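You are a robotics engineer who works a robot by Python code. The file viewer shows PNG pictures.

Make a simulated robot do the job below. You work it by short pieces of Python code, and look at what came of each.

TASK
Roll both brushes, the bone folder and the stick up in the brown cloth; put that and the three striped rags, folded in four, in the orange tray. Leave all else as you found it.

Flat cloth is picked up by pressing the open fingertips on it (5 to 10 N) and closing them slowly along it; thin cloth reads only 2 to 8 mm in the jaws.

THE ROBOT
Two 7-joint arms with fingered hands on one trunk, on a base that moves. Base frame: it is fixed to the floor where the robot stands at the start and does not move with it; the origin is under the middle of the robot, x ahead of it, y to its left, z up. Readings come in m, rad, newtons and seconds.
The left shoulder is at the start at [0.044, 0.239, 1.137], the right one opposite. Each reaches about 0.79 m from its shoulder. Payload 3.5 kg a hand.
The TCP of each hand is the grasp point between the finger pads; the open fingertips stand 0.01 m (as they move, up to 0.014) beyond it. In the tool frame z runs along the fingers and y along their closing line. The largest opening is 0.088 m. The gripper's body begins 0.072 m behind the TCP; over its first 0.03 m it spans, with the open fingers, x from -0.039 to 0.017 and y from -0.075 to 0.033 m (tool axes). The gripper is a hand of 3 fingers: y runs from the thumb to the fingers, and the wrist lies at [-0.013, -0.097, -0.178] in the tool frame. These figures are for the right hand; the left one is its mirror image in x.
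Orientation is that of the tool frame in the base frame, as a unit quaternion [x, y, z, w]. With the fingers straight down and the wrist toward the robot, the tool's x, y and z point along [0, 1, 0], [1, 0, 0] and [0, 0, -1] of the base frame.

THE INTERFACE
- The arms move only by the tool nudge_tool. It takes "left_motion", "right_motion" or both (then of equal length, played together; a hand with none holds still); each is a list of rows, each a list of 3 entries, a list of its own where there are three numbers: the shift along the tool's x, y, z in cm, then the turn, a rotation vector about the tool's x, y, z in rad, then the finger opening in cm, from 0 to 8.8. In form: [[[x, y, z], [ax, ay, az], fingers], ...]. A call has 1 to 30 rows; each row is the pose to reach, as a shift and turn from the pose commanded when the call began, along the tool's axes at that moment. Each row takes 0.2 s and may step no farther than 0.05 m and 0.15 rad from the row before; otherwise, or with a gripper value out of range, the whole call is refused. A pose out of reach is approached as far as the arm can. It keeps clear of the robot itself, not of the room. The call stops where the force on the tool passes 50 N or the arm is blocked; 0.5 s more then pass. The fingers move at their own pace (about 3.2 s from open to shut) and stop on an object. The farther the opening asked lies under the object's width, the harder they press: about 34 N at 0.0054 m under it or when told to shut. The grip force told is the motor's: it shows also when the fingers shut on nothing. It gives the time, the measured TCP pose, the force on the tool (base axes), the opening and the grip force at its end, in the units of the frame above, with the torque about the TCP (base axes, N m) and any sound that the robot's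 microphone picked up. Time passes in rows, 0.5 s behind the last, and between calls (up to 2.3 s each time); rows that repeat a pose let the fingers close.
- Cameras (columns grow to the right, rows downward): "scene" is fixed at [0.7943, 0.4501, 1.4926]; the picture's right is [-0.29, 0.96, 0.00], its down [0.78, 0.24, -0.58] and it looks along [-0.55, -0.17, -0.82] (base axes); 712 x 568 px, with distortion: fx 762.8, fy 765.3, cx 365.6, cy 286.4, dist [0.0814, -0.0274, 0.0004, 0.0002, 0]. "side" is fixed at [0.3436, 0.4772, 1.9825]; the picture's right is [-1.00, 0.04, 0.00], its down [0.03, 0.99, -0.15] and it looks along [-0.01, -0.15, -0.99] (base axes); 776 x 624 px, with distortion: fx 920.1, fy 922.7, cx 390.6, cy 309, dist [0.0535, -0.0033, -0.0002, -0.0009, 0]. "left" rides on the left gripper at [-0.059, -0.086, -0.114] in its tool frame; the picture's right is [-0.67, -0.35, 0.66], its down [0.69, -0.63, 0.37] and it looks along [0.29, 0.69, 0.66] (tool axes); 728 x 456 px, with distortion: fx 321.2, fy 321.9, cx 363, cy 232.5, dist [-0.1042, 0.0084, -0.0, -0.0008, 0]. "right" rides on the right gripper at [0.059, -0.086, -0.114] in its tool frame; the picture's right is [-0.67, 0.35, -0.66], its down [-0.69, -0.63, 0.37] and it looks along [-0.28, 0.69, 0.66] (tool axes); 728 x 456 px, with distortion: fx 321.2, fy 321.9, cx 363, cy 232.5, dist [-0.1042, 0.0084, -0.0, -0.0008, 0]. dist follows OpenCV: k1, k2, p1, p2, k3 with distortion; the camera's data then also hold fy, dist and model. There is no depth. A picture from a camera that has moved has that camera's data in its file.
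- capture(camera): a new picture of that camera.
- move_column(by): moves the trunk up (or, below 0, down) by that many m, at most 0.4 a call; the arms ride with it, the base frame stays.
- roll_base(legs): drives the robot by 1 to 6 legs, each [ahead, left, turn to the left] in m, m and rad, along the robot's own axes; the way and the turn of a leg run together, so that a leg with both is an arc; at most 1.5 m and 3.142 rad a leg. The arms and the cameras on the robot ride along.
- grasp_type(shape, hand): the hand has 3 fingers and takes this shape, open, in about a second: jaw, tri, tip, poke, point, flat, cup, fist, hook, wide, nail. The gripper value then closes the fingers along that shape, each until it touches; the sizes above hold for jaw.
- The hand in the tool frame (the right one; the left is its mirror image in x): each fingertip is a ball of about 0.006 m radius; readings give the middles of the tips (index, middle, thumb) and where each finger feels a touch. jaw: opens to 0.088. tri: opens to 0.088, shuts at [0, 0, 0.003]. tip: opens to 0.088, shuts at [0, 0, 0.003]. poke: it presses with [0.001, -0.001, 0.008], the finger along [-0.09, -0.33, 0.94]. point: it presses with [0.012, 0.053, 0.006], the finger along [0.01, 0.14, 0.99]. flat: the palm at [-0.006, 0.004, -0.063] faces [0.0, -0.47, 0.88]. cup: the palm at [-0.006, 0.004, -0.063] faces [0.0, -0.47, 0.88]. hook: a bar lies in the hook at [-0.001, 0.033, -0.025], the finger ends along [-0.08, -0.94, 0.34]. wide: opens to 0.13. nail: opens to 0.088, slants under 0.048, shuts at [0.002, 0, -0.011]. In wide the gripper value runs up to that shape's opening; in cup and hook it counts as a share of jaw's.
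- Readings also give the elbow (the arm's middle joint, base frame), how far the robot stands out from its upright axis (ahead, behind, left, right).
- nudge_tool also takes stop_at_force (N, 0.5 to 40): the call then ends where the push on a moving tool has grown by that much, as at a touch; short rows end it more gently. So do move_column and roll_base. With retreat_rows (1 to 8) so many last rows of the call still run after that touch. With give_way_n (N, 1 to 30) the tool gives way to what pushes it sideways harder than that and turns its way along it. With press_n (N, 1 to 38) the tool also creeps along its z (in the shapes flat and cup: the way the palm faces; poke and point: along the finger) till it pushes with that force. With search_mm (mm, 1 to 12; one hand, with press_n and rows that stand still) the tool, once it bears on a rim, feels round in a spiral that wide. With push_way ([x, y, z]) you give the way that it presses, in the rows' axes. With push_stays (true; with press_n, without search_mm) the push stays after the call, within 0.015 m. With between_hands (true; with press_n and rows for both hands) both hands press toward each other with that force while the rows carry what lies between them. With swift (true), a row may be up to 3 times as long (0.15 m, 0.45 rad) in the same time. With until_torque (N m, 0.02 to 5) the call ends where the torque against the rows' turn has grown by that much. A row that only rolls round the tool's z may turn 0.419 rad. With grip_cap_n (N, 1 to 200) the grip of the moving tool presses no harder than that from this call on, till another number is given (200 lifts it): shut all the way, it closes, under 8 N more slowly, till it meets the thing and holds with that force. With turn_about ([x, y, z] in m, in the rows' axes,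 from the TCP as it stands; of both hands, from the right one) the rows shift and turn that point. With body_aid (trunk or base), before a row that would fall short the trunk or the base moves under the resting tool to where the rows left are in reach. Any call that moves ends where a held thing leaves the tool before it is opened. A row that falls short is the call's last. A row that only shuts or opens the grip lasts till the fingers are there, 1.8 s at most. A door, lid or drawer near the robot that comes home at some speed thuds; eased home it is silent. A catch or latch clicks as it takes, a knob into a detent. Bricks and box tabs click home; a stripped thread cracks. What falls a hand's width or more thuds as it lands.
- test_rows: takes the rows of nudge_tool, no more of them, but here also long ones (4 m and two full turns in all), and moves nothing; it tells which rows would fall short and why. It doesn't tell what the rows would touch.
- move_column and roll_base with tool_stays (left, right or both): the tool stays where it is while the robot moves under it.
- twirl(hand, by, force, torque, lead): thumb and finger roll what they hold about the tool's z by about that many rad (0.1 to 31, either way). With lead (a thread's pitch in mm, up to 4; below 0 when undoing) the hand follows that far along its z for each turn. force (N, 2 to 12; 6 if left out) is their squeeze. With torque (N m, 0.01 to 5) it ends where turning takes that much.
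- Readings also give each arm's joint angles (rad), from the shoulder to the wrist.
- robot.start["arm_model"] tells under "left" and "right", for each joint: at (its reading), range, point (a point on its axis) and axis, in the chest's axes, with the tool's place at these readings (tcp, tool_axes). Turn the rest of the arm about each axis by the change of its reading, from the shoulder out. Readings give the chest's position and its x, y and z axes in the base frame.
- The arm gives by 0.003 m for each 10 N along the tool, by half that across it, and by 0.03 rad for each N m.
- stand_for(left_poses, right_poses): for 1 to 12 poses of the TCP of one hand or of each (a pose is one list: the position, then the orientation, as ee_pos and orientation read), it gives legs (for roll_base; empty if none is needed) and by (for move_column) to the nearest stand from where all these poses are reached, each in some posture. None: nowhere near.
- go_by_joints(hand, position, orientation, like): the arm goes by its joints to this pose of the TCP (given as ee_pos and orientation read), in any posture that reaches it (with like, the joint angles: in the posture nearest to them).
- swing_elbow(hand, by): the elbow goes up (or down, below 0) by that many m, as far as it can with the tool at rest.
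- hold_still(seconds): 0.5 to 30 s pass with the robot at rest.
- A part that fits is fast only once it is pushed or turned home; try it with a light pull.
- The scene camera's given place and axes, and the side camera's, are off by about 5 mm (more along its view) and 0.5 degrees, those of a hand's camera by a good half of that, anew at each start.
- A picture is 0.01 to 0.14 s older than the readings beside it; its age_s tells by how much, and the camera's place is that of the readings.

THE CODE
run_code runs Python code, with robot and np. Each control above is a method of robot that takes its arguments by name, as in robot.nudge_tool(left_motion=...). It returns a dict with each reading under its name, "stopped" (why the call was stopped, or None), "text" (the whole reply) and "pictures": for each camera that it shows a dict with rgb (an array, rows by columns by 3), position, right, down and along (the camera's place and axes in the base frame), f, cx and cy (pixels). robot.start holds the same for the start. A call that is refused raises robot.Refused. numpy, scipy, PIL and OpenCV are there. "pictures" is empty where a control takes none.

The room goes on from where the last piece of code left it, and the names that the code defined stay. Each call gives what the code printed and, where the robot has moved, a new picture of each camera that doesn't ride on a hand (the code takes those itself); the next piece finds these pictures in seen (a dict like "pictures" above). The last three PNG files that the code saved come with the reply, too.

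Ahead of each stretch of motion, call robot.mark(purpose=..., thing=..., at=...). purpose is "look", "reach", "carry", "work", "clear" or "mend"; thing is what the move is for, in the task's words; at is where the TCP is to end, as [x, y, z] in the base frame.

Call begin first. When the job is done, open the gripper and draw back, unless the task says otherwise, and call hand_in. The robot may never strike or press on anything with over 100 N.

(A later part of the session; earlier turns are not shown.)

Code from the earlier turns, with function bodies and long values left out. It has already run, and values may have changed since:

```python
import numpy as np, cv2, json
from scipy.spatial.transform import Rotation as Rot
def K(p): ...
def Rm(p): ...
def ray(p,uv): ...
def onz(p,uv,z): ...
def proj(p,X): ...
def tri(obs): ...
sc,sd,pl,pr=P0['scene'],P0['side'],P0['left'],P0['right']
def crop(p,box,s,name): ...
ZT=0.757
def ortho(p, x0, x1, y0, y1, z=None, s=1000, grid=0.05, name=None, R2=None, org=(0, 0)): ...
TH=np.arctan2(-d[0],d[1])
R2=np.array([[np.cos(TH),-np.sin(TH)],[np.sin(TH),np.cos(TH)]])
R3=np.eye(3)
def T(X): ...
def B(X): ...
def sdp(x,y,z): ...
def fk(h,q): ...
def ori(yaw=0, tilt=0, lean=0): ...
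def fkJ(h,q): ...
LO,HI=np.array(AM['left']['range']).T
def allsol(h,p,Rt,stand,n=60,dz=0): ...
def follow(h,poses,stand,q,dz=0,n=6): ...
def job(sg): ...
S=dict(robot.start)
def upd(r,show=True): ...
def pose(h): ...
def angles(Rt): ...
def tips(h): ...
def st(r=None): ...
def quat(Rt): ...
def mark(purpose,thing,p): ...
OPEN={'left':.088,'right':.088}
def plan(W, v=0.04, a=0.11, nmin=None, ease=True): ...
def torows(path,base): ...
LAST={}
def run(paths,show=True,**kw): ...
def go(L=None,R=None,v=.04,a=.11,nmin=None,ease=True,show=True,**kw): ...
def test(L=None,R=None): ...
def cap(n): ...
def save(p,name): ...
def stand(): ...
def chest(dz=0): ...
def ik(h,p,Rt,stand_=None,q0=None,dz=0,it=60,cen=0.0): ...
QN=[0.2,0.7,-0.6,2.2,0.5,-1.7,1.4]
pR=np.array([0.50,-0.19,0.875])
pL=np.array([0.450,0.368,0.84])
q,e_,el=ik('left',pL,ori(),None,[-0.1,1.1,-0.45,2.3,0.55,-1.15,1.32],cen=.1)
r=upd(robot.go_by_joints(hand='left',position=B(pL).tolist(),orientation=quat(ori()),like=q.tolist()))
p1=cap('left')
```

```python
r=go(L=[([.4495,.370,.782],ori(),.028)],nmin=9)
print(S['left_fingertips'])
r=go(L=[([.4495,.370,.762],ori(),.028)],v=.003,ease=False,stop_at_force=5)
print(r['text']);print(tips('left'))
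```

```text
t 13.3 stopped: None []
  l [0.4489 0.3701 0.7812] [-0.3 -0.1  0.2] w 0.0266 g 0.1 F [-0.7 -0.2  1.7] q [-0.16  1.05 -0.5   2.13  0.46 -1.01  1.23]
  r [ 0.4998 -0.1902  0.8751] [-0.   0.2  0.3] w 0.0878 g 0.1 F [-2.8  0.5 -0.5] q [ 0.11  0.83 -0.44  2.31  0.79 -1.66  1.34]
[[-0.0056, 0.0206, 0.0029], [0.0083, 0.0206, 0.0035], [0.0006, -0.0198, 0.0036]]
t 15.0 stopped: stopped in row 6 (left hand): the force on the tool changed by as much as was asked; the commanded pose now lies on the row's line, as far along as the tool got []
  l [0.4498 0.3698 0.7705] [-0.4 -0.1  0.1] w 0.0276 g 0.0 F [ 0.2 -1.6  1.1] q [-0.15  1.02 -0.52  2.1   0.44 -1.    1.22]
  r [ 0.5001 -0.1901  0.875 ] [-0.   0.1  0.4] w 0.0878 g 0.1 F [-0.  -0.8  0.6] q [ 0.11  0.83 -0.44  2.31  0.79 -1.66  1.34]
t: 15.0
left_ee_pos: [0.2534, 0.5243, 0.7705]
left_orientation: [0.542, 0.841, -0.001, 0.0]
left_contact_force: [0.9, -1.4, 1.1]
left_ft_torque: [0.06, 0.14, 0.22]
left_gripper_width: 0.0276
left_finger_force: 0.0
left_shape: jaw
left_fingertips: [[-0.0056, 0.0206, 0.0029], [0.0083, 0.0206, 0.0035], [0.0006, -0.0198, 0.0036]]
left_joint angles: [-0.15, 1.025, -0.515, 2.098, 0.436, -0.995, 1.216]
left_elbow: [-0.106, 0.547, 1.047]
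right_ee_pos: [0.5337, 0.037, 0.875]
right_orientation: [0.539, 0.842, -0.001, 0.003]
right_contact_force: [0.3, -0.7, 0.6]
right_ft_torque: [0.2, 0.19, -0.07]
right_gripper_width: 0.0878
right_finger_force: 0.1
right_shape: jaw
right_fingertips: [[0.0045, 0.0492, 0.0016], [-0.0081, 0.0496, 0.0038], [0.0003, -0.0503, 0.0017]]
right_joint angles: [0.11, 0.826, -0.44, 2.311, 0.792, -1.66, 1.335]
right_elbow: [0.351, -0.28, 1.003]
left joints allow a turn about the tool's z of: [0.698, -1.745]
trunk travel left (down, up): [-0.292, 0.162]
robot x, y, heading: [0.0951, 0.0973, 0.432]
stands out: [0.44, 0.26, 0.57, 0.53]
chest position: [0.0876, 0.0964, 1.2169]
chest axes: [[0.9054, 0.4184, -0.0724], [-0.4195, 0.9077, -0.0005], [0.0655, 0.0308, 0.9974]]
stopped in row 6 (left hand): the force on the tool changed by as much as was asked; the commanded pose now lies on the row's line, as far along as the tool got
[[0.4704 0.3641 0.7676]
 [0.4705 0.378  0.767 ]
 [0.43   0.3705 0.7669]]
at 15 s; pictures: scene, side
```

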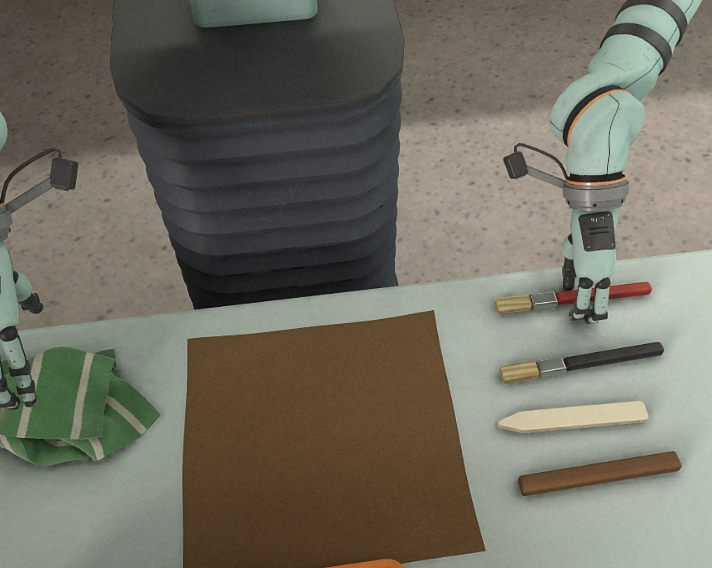

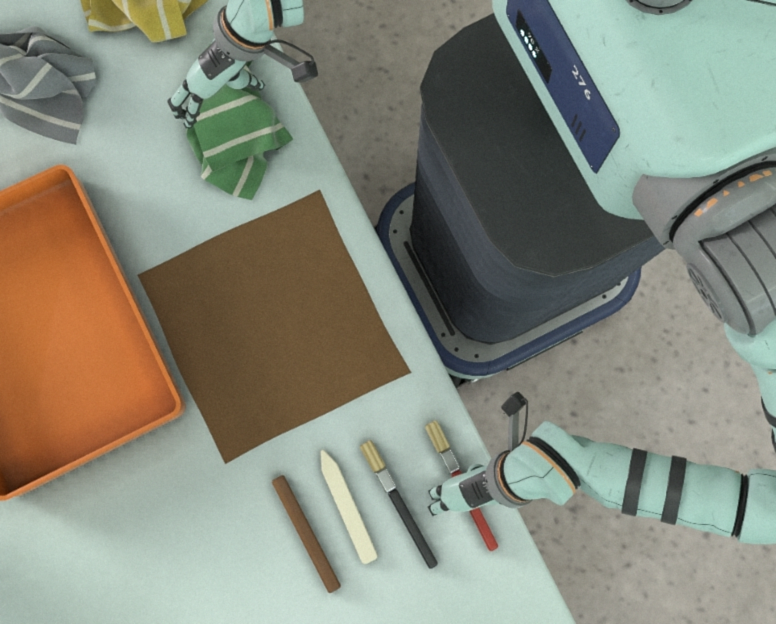

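```python
p2=cap('left');crop(p2,(250,100,600,400),3,'a.png')
crop(p1,(620,110,720,210),8,'b.png');crop(pl,(550,280,650,380),8,'c.png')
for o in ([(pl,(599,326)),(p1,(670,156))],[(pl,(385,229)),(p1,(432,37))],[(pl,(599,326)),(p1,(670,156)),(sd,(411,373))],[(pl,(385,229)),(p1,(432,37)),(sd,(226,463))]):
    X,r_=tri(o);print(T(X),r_)
```

```text
[0.4414 0.2112 0.7538] [array([-0.1,  0. ]), array([0.2, 0. ])]
[0.71   0.2083 0.7591] [array([-0.5,  0.2]), array([ 0.7, -0.2])]
[0.4419 0.2116 0.7533] [array([-0.9,  0.2]), array([-1.1,  0.5]), array([ 0.2, -0.9])]
[0.7121 0.208  0.7576] [array([-0.7,  0. ]), array([0.6, 0.2]), array([ 0.1, -0.2])]
at 15 s; pictures: a.png, b.png, c.png
```

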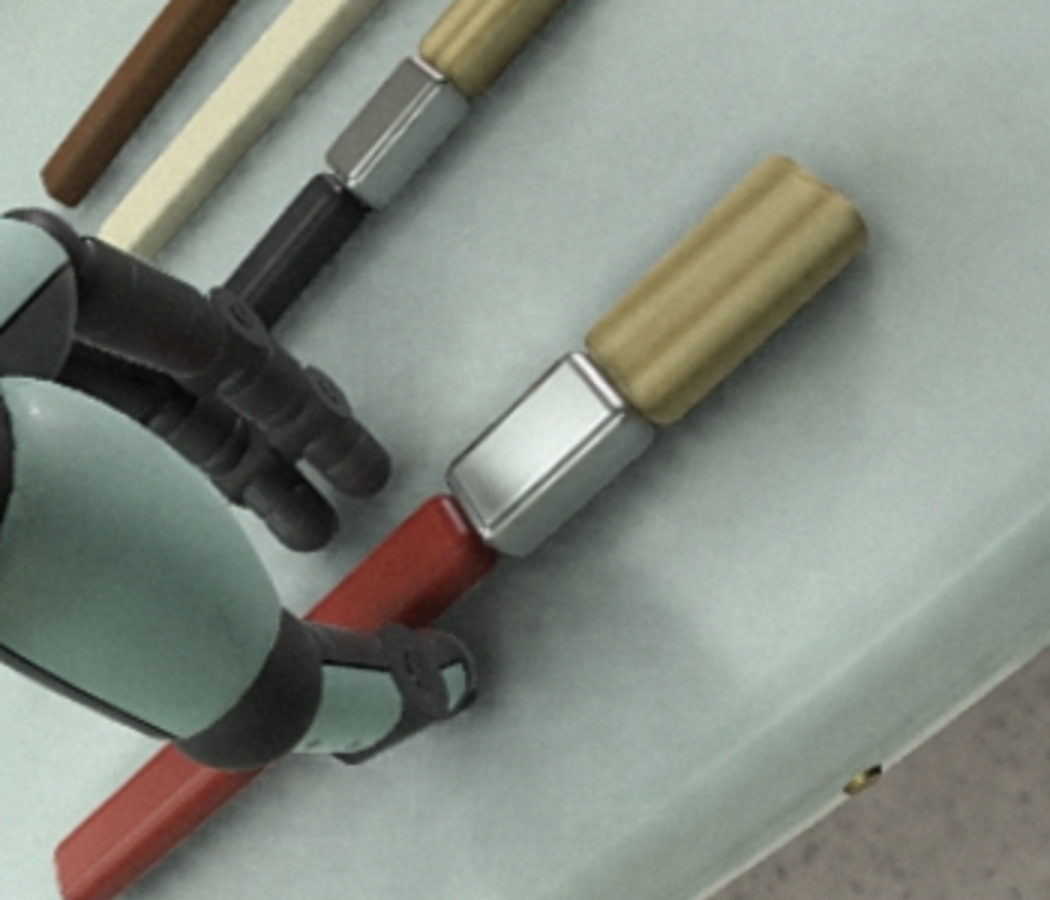

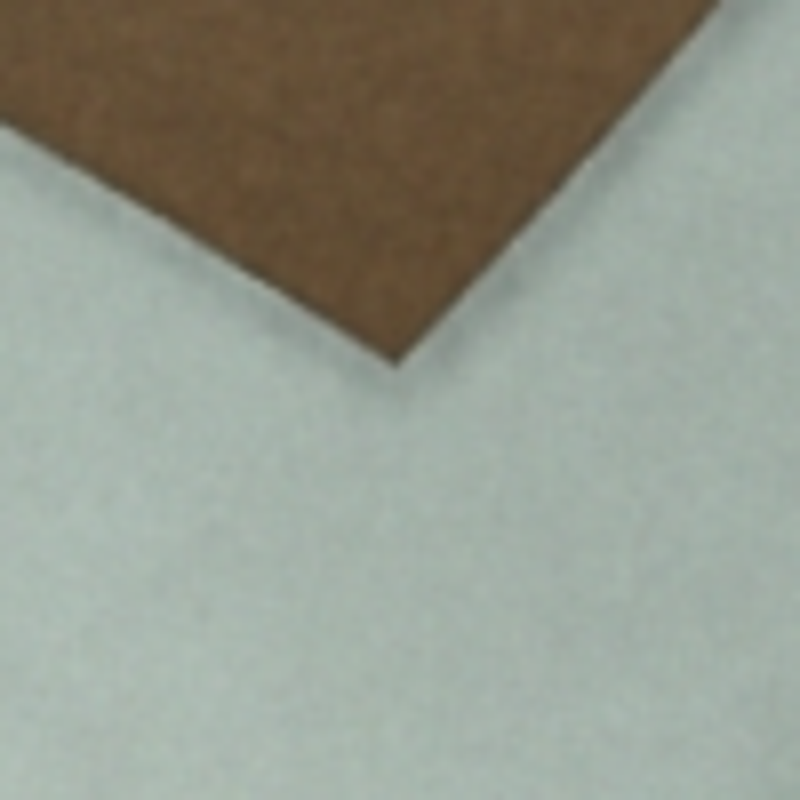

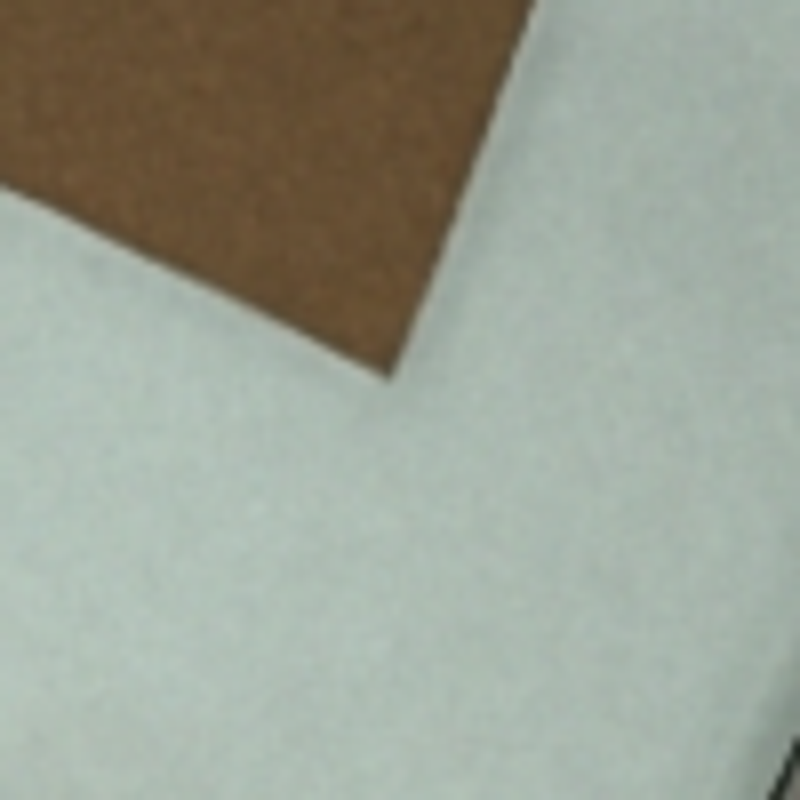

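```python
def still(h_open,**kw):
    # h_open: hand -> list of openings, pose unchanged
    r=robot.nudge_tool(**{h+'_motion':[[[0,0,0],[0,0,0],round(o*100,3)] for o in os_] for h,os_ in h_open.items()},**kw)
    for h,os_ in h_open.items():OPEN[h]=os_[-1]
    LAST['r']=r;return upd(r)
r=still({'left':[.028]*3+[0.0]},press_n=3,grip_cap_n=12)
print(r['text']);print(tips('left'))
p2=cap('left');crop(p2,(250,100,600,400),3,'a.png')
```

```text
t 17.2 stopped: None [('left_touch', [[-0.0043, 0.0066, 0.0043], [0.0087, 0.0062, 0.0034], [-0.0001, -0.0074, 0.0027]])]
  l [0.4492 0.3702 0.7703] [-0.4 -0.1 -0.1] w 0.0105 g 11.6 F [ 1.1 -1.9  0.9] q [-0.15  1.02 -0.52  2.1   0.44 -0.99  1.22]
  r [ 0.4997 -0.1904  0.8751] [-0.   0.2  0.3] w 0.0878 g 0.0 F [ 0.1 -0.4 -0.1] q [ 0.11  0.83 -0.44  2.31  0.79 -1.66  1.34]
t: 17.2
left_ee_pos: [0.2527, 0.5244, 0.7703]
left_orientation: [0.542, 0.841, 0.0, -0.001]
left_contact_force: [1.8, -1.3, 0.9]
left_mean force: [1.1, -1.47, 2.4]
left_ft_torque: [0.12, 0.12, 0.18]
left_gripper_width: 0.0105
left_finger_force: 11.6
left_shape: jaw
left_fingertips: [[-0.0051, 0.0104, 0.0027], [0.0088, 0.0101, 0.0036], [-0.0003, -0.0114, 0.0012]]
left_touch: [[-0.0043, 0.0066, 0.0043], [0.0087, 0.0062, 0.0034], [-0.0001, -0.0074, 0.0027]]
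left_joint angles: [-0.152, 1.025, -0.515, 2.096, 0.435, -0.991, 1.216]
left_elbow: [-0.106, 0.547, 1.047]
right_ee_pos: [0.5335, 0.0366, 0.8751]
right_orientation: [0.539, 0.842, 0.0, 0.003]
right_contact_force: [0.2, -0.3, -0.1]
right_mean force: [0.18, -0.46, 0.27]
right_ft_torque: [0.18, 0.12, -0.07]
right_gripper_width: 0.0878
right_finger_force: 0.0
right_shape: jaw
right_fingertips: [[0.0045, 0.0492, 0.0016], [-0.0081, 0.0496, 0.0038], [0.0003, -0.0503, 0.0017]]
right_joint angles: [0.11, 0.826, -0.44, 2.311, 0.792, -1.66, 1.335]
right_elbow: [0.351, -0.28, 1.003]
left joints allow a turn about the tool's z of: [0.698, -1.745]
trunk travel left (down, up): [-0.292, 0.162]
robot x, y, heading: [0.0951, 0.0973, 0.432]
stands out: [0.44, 0.26, 0.57, 0.53]
chest position: [0.0874, 0.0958, 1.2169]
chest axes: [[0.9054, 0.4184, -0.072], [-0.4195, 0.9077, -0.0002], [0.0653, 0.0303, 0.9974]]
[[0.4596 0.365  0.7676]
 [0.4594 0.3789 0.7667]
 [0.4378 0.37   0.7691]]
at 17 s; pictures: scene, side, a.png
```

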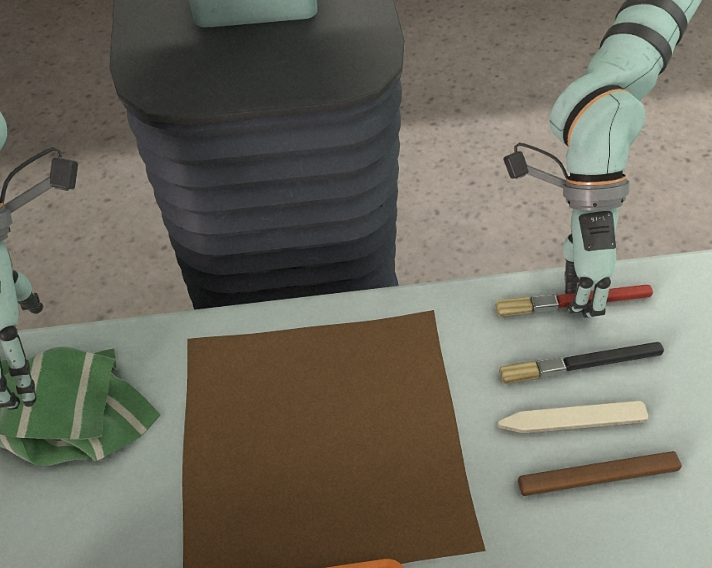

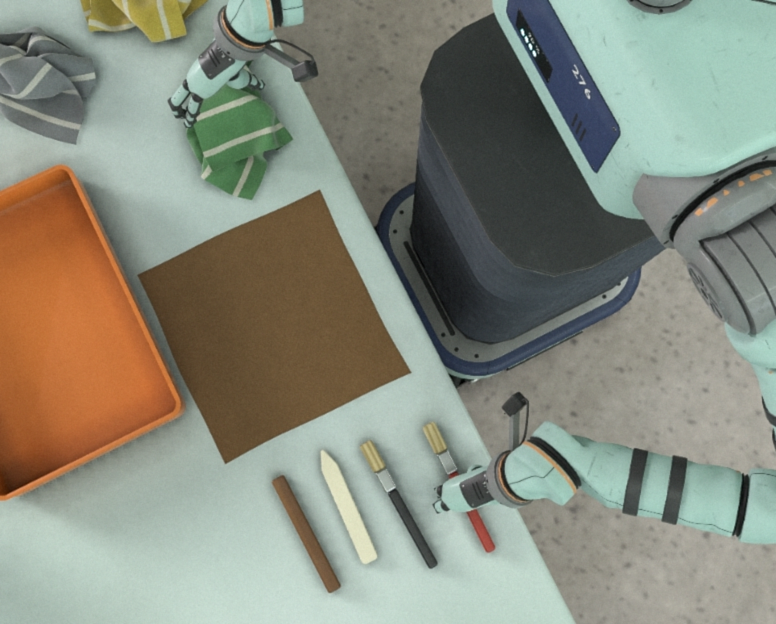

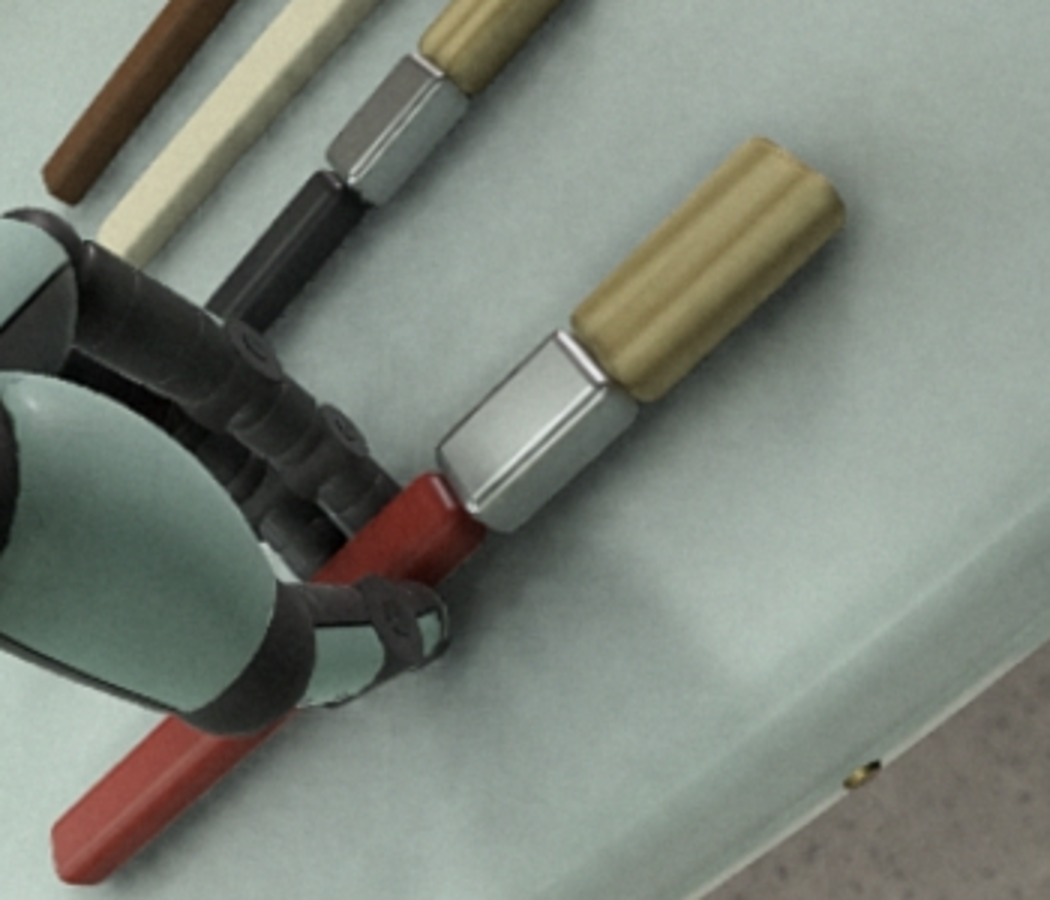

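```python
ZT=0.759
mark('carry','red brush',[.544,.0685,.7745])
r=go(L=[([.452,.362,.80],ori(),0),([.50,.22,.82],None,0),([.544,.074,.80],ori(-.3),0),([.544,.0685,.7745],None,0)],nmin=[2,2,2,3])
p2=cap('left');save(p2,'a.png')
```

```text
t 20.5 stopped: None [('left_touch', [[-0.0043, 0.0064, 0.0032], [0.0102, 0.007, 0.0039], [0.0007, -0.0084, 0.0027]])]
  l [0.546  0.0678 0.7738] [ 0.1  0.4 -0.1] w 0.0101 g 12.1 F [-0.9 -0.7  0.5] q [ 0.41  0.19 -0.87  1.66  0.32 -1.62  1.51]
  r [ 0.4999 -0.1914  0.8749] [-0.   0.1  0.2] w 0.0878 g 0.1 F [-1.4 -0.4  0.6] q [ 0.11  0.83 -0.44  2.31  0.79 -1.66  1.34]
at 21 s; pictures: scene, side, a.png
```

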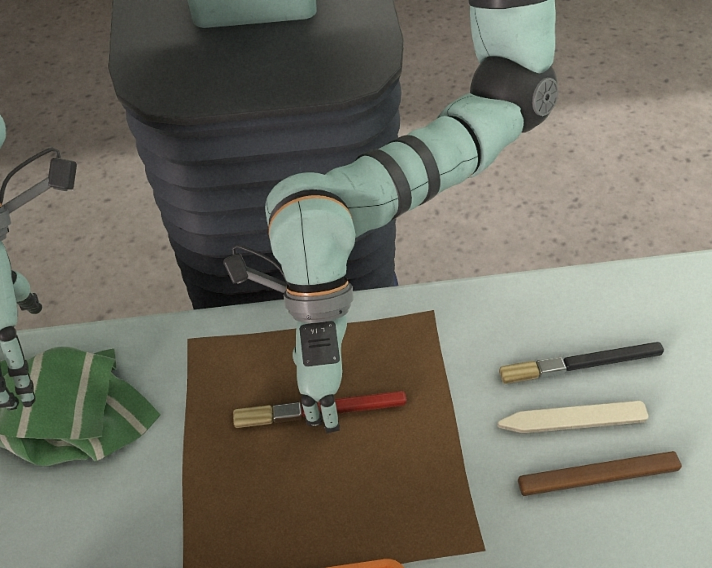

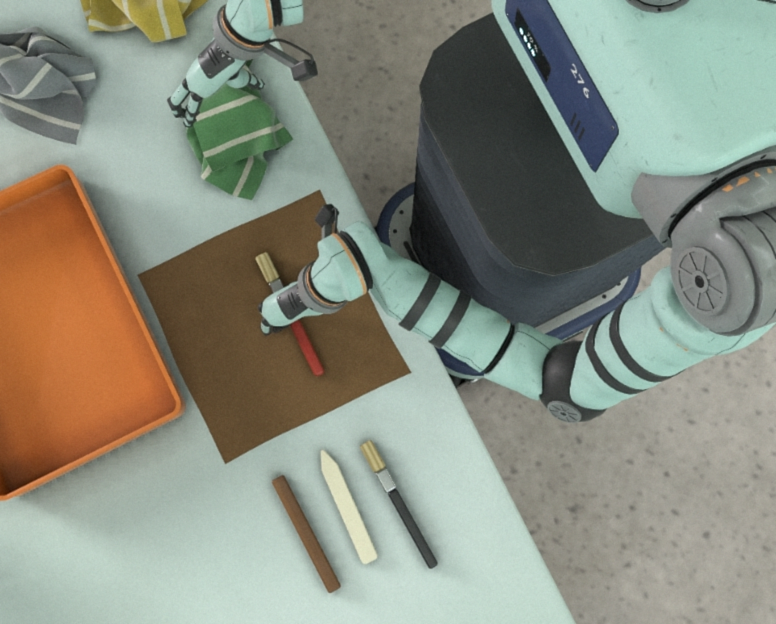

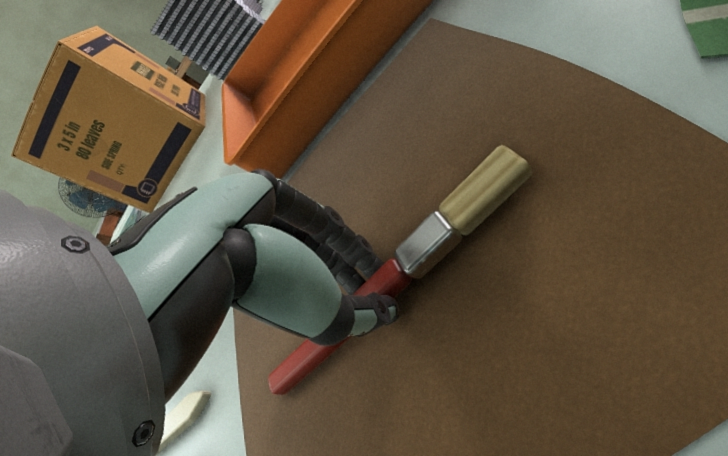

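```python
def pick(thing,u,v,yaw,op,shut=True):
    mark('reach',thing,[u,v,.7705])
    p,_=pose('left')
    go(L=[(p+[0,0,.028],None,op),([(p[0]+u)/2,(p[1]+v)/2,.815],ori(yaw/2),op),([u,v-.004,.80],ori(yaw),op),([u,v,.7725],None,op)],nmin=[2,2,2,3])
    if shut: still({'left':[op]*3+[0.0]},press_n=3,grip_cap_n=12)
mark('clear','red brush',pose('left')[0]+[0,0,.028])
still({'left':[.024]})
pick('black brush',.5335,.356,2.7,.028)
p2=cap('left');save(p2,'a.png')
sdn=cap('side');ortho(sdn,0.42,0.72,-0.1,0.5,z=ZT+.01,s=1800,name='b.png',R2=R2,grid=0.02);
```

```text
t 21.9 stopped: None []
  l [0.5459 0.0679 0.7741] [ 0.1  0.4 -0.1] w 0.022 g 0.1 F [-0.7 -0.8  0.7] q [ 0.41  0.19 -0.87  1.67  0.32 -1.62  1.51]
  r [ 0.5    -0.1913  0.8749] [-0.   0.1  0.2] w 0.0878 g 0.0 F [-1.4 -0.4  0.6] q [ 0.11  0.83 -0.44  2.31  0.79 -1.66  1.34]
t 25.2 stopped: None []
  l [0.5339 0.3567 0.772 ] [ 2.5 -0.1 -0.1] w 0.0262 g 0.2 F [ 1.1 -1.   1.6] q [ 0.1   0.87 -0.52  1.9   0.58 -1.12  1.15]
  r [ 0.4999 -0.1904  0.8751] [-0.   0.2  0.3] w 0.0878 g 0.1 F [-0.7 -1.2  1.2] q [ 0.11  0.83 -0.44  2.31  0.79 -1.66  1.34]
t 28.2 stopped: None [('left_touch', [[-0.0045, 0.0073, 0.0044], [0.0089, 0.0057, 0.0029], [0.0004, -0.0074, 0.0018]])]
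  l [0.5341 0.3565 0.7702] [ 2.5 -0.1 -0.1] w 0.0109 g 12.1 F [0.8 0.3 2.8] q [ 0.1   0.87 -0.52  1.9   0.58 -1.12  1.14]
  r [ 0.5    -0.1905  0.8748] [-0.   0.1  0.2] w 0.0878 g 0.0 F [-1.2 -0.1  0.3] q [ 0.11  0.83 -0.44  2.31  0.79 -1.66  1.34]
at 28 s; pictures: scene, side, a.png, b.png
```

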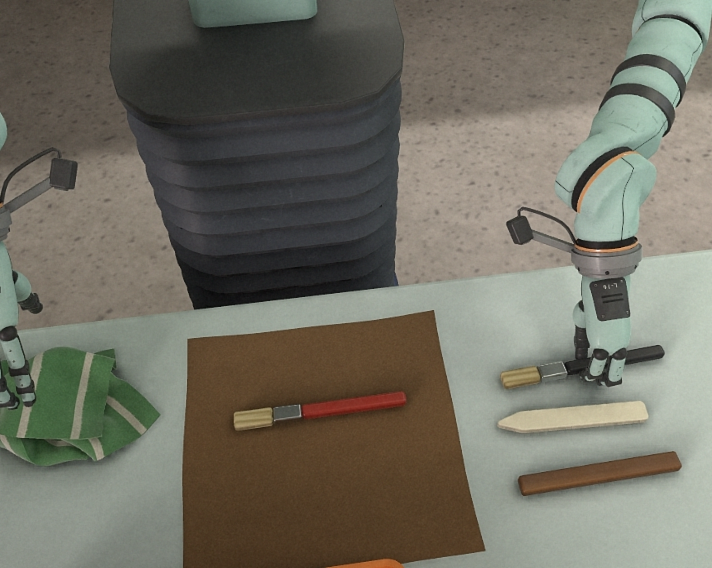

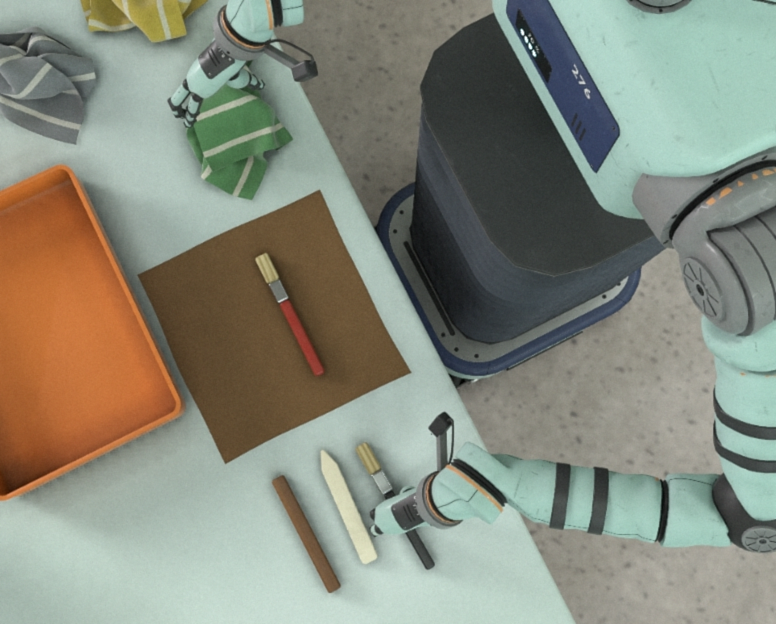

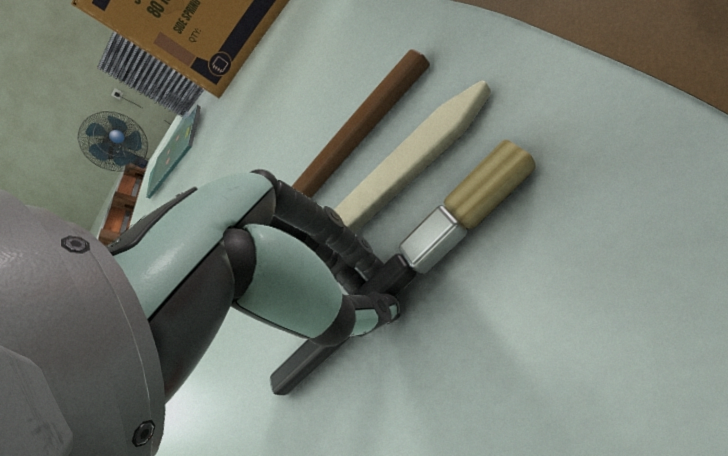

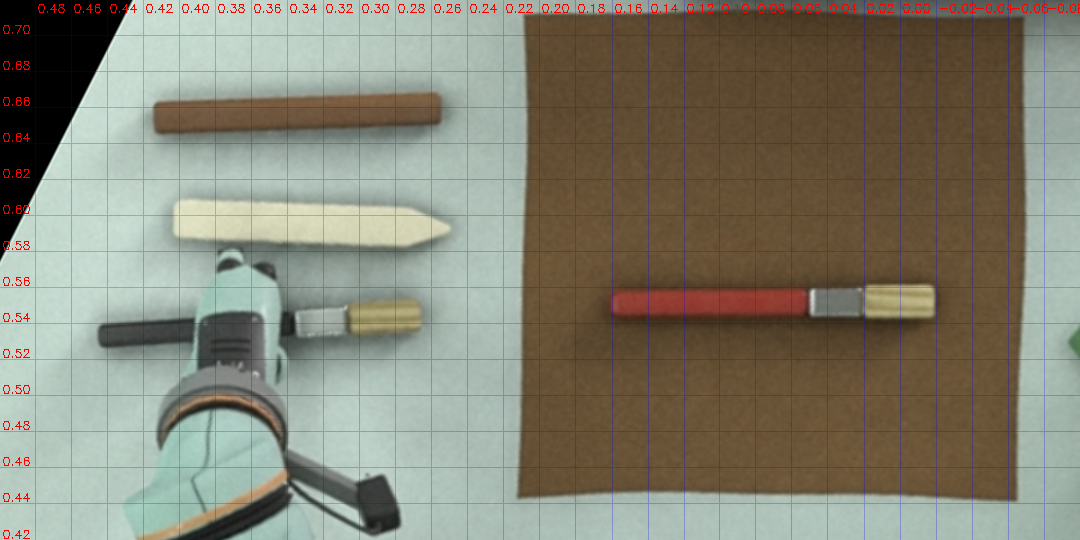

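```python
def place(thing,u,v,z,yaw,op):
    mark('carry',thing,[u,v,z]);p,_=pose('left')
    go(L=[(p+[0,-.006,.03],None,0),([(p[0]+u)/2,(p[1]+v)/2,.825],ori(yaw),0),([u,v+.005,z+.022],None,0),([u,v,z],None,0)],nmin=[2,2,2,3])
    mark('clear',thing,[u,v,z+.028]);still({'left':[op]})
place('black brush',.5625,.0695,.784,.3,.022)
pick('stick',.654,.336,1.8,.034)
p2=cap('left');save(p2,'a.png')
sdn=cap('side');ortho(sdn,0.42,0.72,-0.1,0.5,z=ZT+.01,s=1800,name='b.png',R2=R2,grid=0.02);
```

```text
t 31.3 stopped: None [('left_touch', [[-0.0037, 0.0075, 0.003], [0.0089, 0.0055, 0.0033], [0.0, -0.0078, 0.0021]])]
  l [0.563  0.0688 0.7838] [ 0.3 -0.2 -0.1] w 0.0109 g 12.0 F [ 0.5 -0.8  1.4] q [ 0.46  0.19 -0.84  1.64  0.37 -1.64  1.5 ]
  r [ 0.4999 -0.1914  0.8749] [-0.   0.1  0.2] w 0.0878 g 0.2 F [-1.5 -2.1  1. ] q [ 0.11  0.83 -0.44  2.31  0.79 -1.66  1.34]
t 32.5 stopped: None []
  l [0.5629 0.0692 0.7835] [ 0.3 -0.2 -0.1] w 0.0203 g 0.1 F [ 0.4 -0.8  1.9] q [ 0.46  0.19 -0.84  1.64  0.37 -1.64  1.5 ]
  r [ 0.5    -0.1913  0.8749] [-0.   0.1  0.2] w 0.0878 g 0.1 F [-1.5 -2.2  0.9] q [ 0.11  0.83 -0.44  2.31  0.79 -1.66  1.34]
t 35.8 stopped: None []
  l [0.6538 0.3367 0.7721] [ 1.6  0.1 -0.1] w 0.0343 g 0.1 F [ 1.  -0.8  1.2] q [ 0.45  0.71 -0.59  1.48  0.7  -1.07  0.97]
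  r [ 0.5    -0.1905  0.8752] [-0.   0.1  0.2] w 0.0878 g 0.0 F [-2.4 -1.4 -0.1] q [ 0.11  0.83 -0.44  2.31  0.79 -1.66  1.34]
t 38.2 stopped: None [('left_touch', [[-0.0052, 0.0066, 0.0041], [0.0094, 0.0072, 0.0038], [0.0002, -0.0111, 0.0021]])]
  l [0.6534 0.337  0.7703] [ 1.6  0.1 -0.1] w 0.014 g 12.1 F [ 0.9 -1.4  2.9] q [ 0.45  0.71 -0.59  1.48  0.69 -1.06  0.97]
  r [ 0.4999 -0.1906  0.8751] [-0.   0.1  0.2] w 0.0878 g 0.2 F [-2.2 -1.5 -0.3] q [ 0.11  0.83 -0.44  2.31  0.79 -1.66  1.34]
at 38 s; pictures: scene, side, a.png, b.png
```

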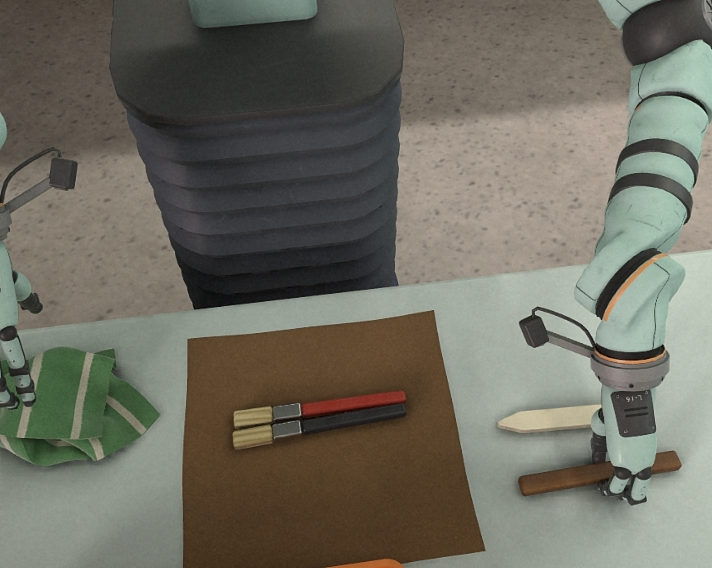

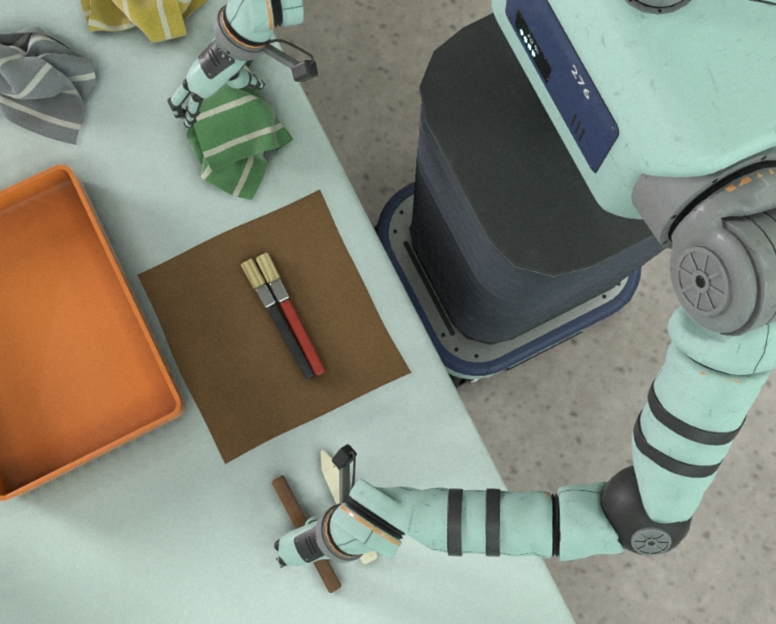

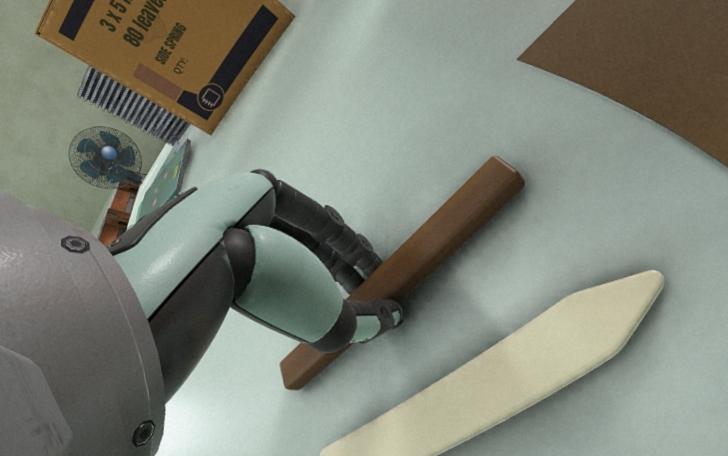

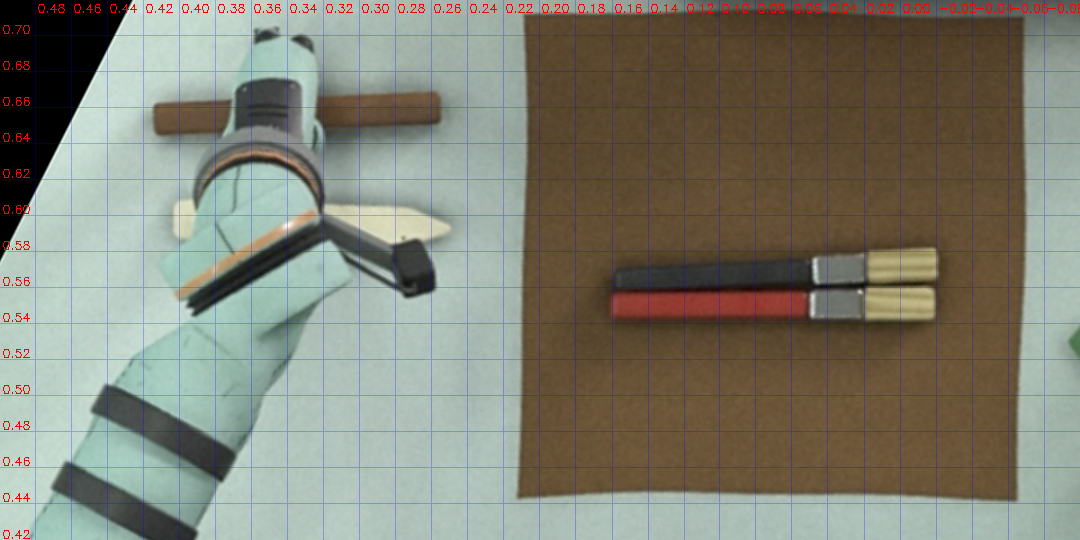

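```python
place('stick',.582,.0715,.784,2.5,.026)
mark('reach','bone folder',[.592,.333,.765])
p,_=pose('left')
go(L=[(p+[0,0,.026],None,.04),([.588,.2,.82],ori(0),.05),([.592,.333,.81],ori(-2.3),.06)],nmin=[2,2,2])
r=upd(robot.grasp_type(shape='nail',hand='left'));print(S['left_fingertips'])
OPEN['left']=S['left_gripper_width']
go(L=[([.592,.333,.778],ori(-2.3),.034)],nmin=6)
print(S['left_fingertips'],tips('left'))
p2=cap('left');save(p2,'a.png')
sdn=cap('side');ortho(sdn,0.42,0.72,-0.1,0.5,z=ZT+.01,s=1800,name='b.png',R2=R2,grid=0.02);
```

```text
t 41.4 stopped: None [('left_touch', [[-0.0052, 0.0067, 0.0035], [0.0089, 0.0067, 0.0031], [0.0005, -0.0105, 0.0018]])]
  l [0.5831 0.0703 0.7852] [ 2.7 -0.   0.4] w 0.0136 g 12.1 F [ 0.2 -0.5  1.7] q [ 0.51  0.19 -0.83  1.58  0.39 -1.62  1.53]
  r [ 0.5    -0.1913  0.8749] [-0.   0.1  0.2] w 0.0878 g 0.1 F [-2.9 -0.8  0.7] q [ 0.11  0.83 -0.44  2.31  0.79 -1.66  1.34]
t 42.7 stopped: None []
  l [0.5832 0.0703 0.7854] [2.7 0.  0.5] w 0.0259 g 0.2 F [ 0.2 -0.5  1.9] q [ 0.51  0.19 -0.83  1.58  0.39 -1.62  1.53]
  r [ 0.5    -0.1913  0.8749] [-0.   0.1  0.2] w 0.0878 g 0.1 F [-2.8 -0.9  0.6] q [ 0.11  0.83 -0.44  2.31  0.79 -1.66  1.34]
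t 45.4 stopped: None []
  l [0.5921 0.3342 0.8103] [-2.2  0.  -0.2] w 0.0584 g 0.0 F [-1.1 -1.9  0.9] q [ 0.3   0.86 -0.55  1.83  0.76 -1.2   1.06]
  r [ 0.4999 -0.1904  0.8752] [-0.   0.2  0.3] w 0.0878 g 0.0 F [-1.5  0.7  1.5] q [ 0.11  0.83 -0.44  2.31  0.79 -1.66  1.34]
t 46.3 stopped: None []
  l [0.5918 0.3336 0.8107] [-2.2 -0.  -0.3] w 0.0819 g 0.0 F [-0.9 -1.1  0.9] q [ 0.3   0.86 -0.55  1.83  0.76 -1.2   1.06]
  r [ 0.4999 -0.1904  0.8752] [-0.   0.1  0.2] w 0.0878 g 0.0 F [-1.4  0.8  1.4] q [ 0.11  0.83 -0.44  2.31  0.79 -1.66  1.34]
[[-0.0005, 0.0487, 0.0026], [0.0081, -0.0035, -0.0355], [-0.0002, -0.0499, 0.0009]]
t 48.4 stopped: None []
  l [0.5918 0.3333 0.7783] [-2.2 -0.  -0.3] w 0.0333 g 0.1 F [ 0.1 -1.3  2. ] q [ 0.29  0.81 -0.58  1.74  0.68 -1.11  1.02]
  r [ 0.4999 -0.1905  0.8752] [-0.   0.1  0.2] w 0.0878 g 0.0 F [-1.5  0.8  1.5] q [ 0.11  0.83 -0.44  2.31  0.79 -1.66  1.34]
[[-0.001, 0.0215, -0.0106], [0.008, -0.0027, -0.0402], [-0.0014, -0.0242, -0.0114]] [[0.6133 0.3315 0.7889]
 [0.5894 0.3413 0.8185]
 [0.5676 0.3328 0.7897]]
at 48 s; pictures: scene, side, a.png, b.png
```

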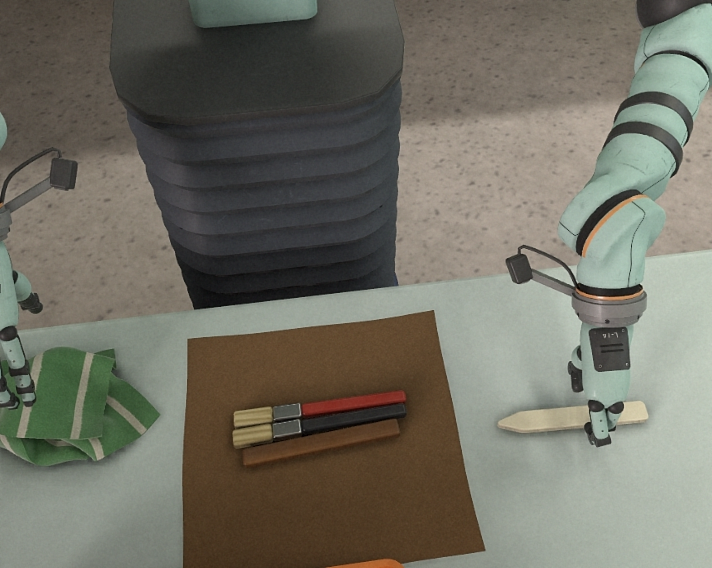

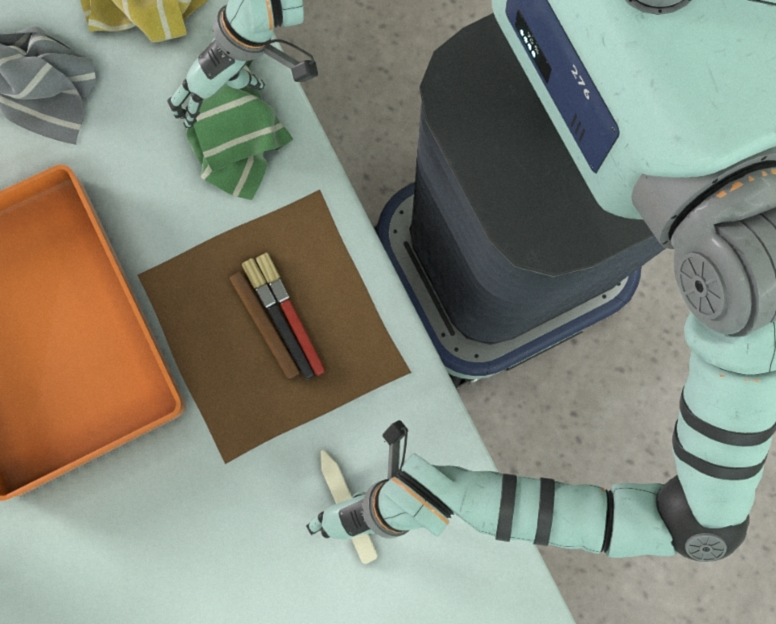

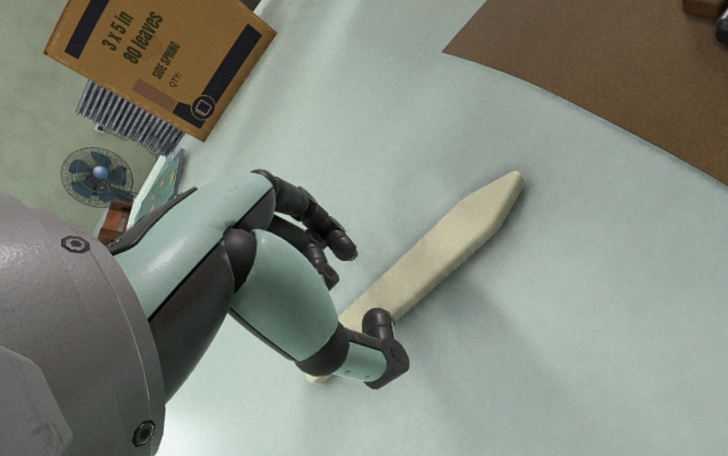

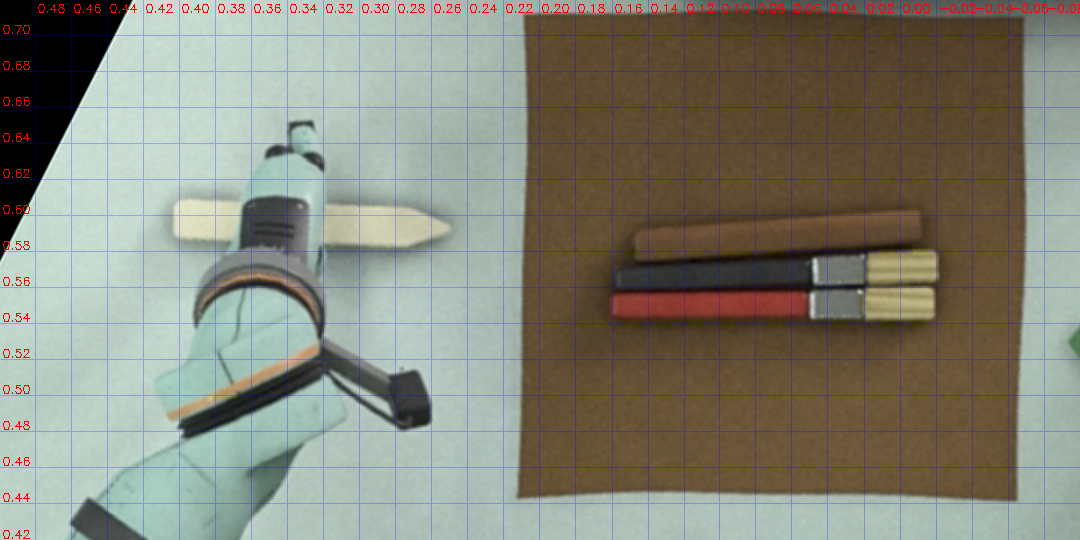

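```python
go(L=[([.593,.3335,.7585],None,.034)],nmin=3)
still({'left':[.034]*4+[0.0]},press_n=3,grip_cap_n=6)
print(tips('left'))
mark('carry','bone folder',[.567,.074,.775]);p,_=pose('left')
go(L=[(p+[0,0,.03],None,0)],v=.008,ease=False)
p2=cap('left');save(p2,'a.png')
```

```text
t 49.9 stopped: None []
  l [0.5931 0.3331 0.7584] [-2.2 -0.  -0.3] w 0.0347 g 0.2 F [-0.  -0.8  1.1] q [ 0.29  0.78 -0.6   1.68  0.63 -1.04  1.  ]
  r [ 0.4999 -0.1905  0.8752] [-0.   0.1  0.2] w 0.0878 g 0.2 F [-1.4  0.8  1.3] q [ 0.11  0.83 -0.44  2.31  0.79 -1.66  1.34]
t 52.3 stopped: None [('left_touch', [[-0.0007, 0.0098, -0.0084], None, [-0.0004, -0.0112, -0.0113]])]
  l [0.593  0.3332 0.7558] [-2.2  0.1 -0.3] w 0.0178 g 6.0 F [ 0.7 -0.4  3.8] q [ 0.29  0.78 -0.6   1.66  0.63 -1.03  0.99]
  r [ 0.4997 -0.1906  0.8751] [-0.   0.1  0.2] w 0.0878 g 0.0 F [-1.3  0.7  1.3] q [ 0.11  0.83 -0.44  2.31  0.79 -1.66  1.34]
[[0.6062 0.3302 0.7668]
 [0.5899 0.3406 0.8003]
 [0.5775 0.3321 0.7682]]
t 53.6 stopped: None [('left_touch', [[-0.0002, 0.0097, -0.0094], None, [-0.0007, -0.0118, -0.0103]])]
  l [0.5936 0.3333 0.7854] [-2.2 -0.  -0.3] w 0.0175 g 5.8 F [-0.3 -1.3 -1.3] q [ 0.3   0.82 -0.57  1.76  0.7  -1.13  1.02]
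  r [ 0.5    -0.1904  0.8751] [-0.   0.1  0.2] w 0.0878 g 0.0 F [-1.3  0.8  1.4] q [ 0.11  0.83 -0.44  2.31  0.79 -1.66  1.34]
at 54 s; pictures: scene, side, a.png
```

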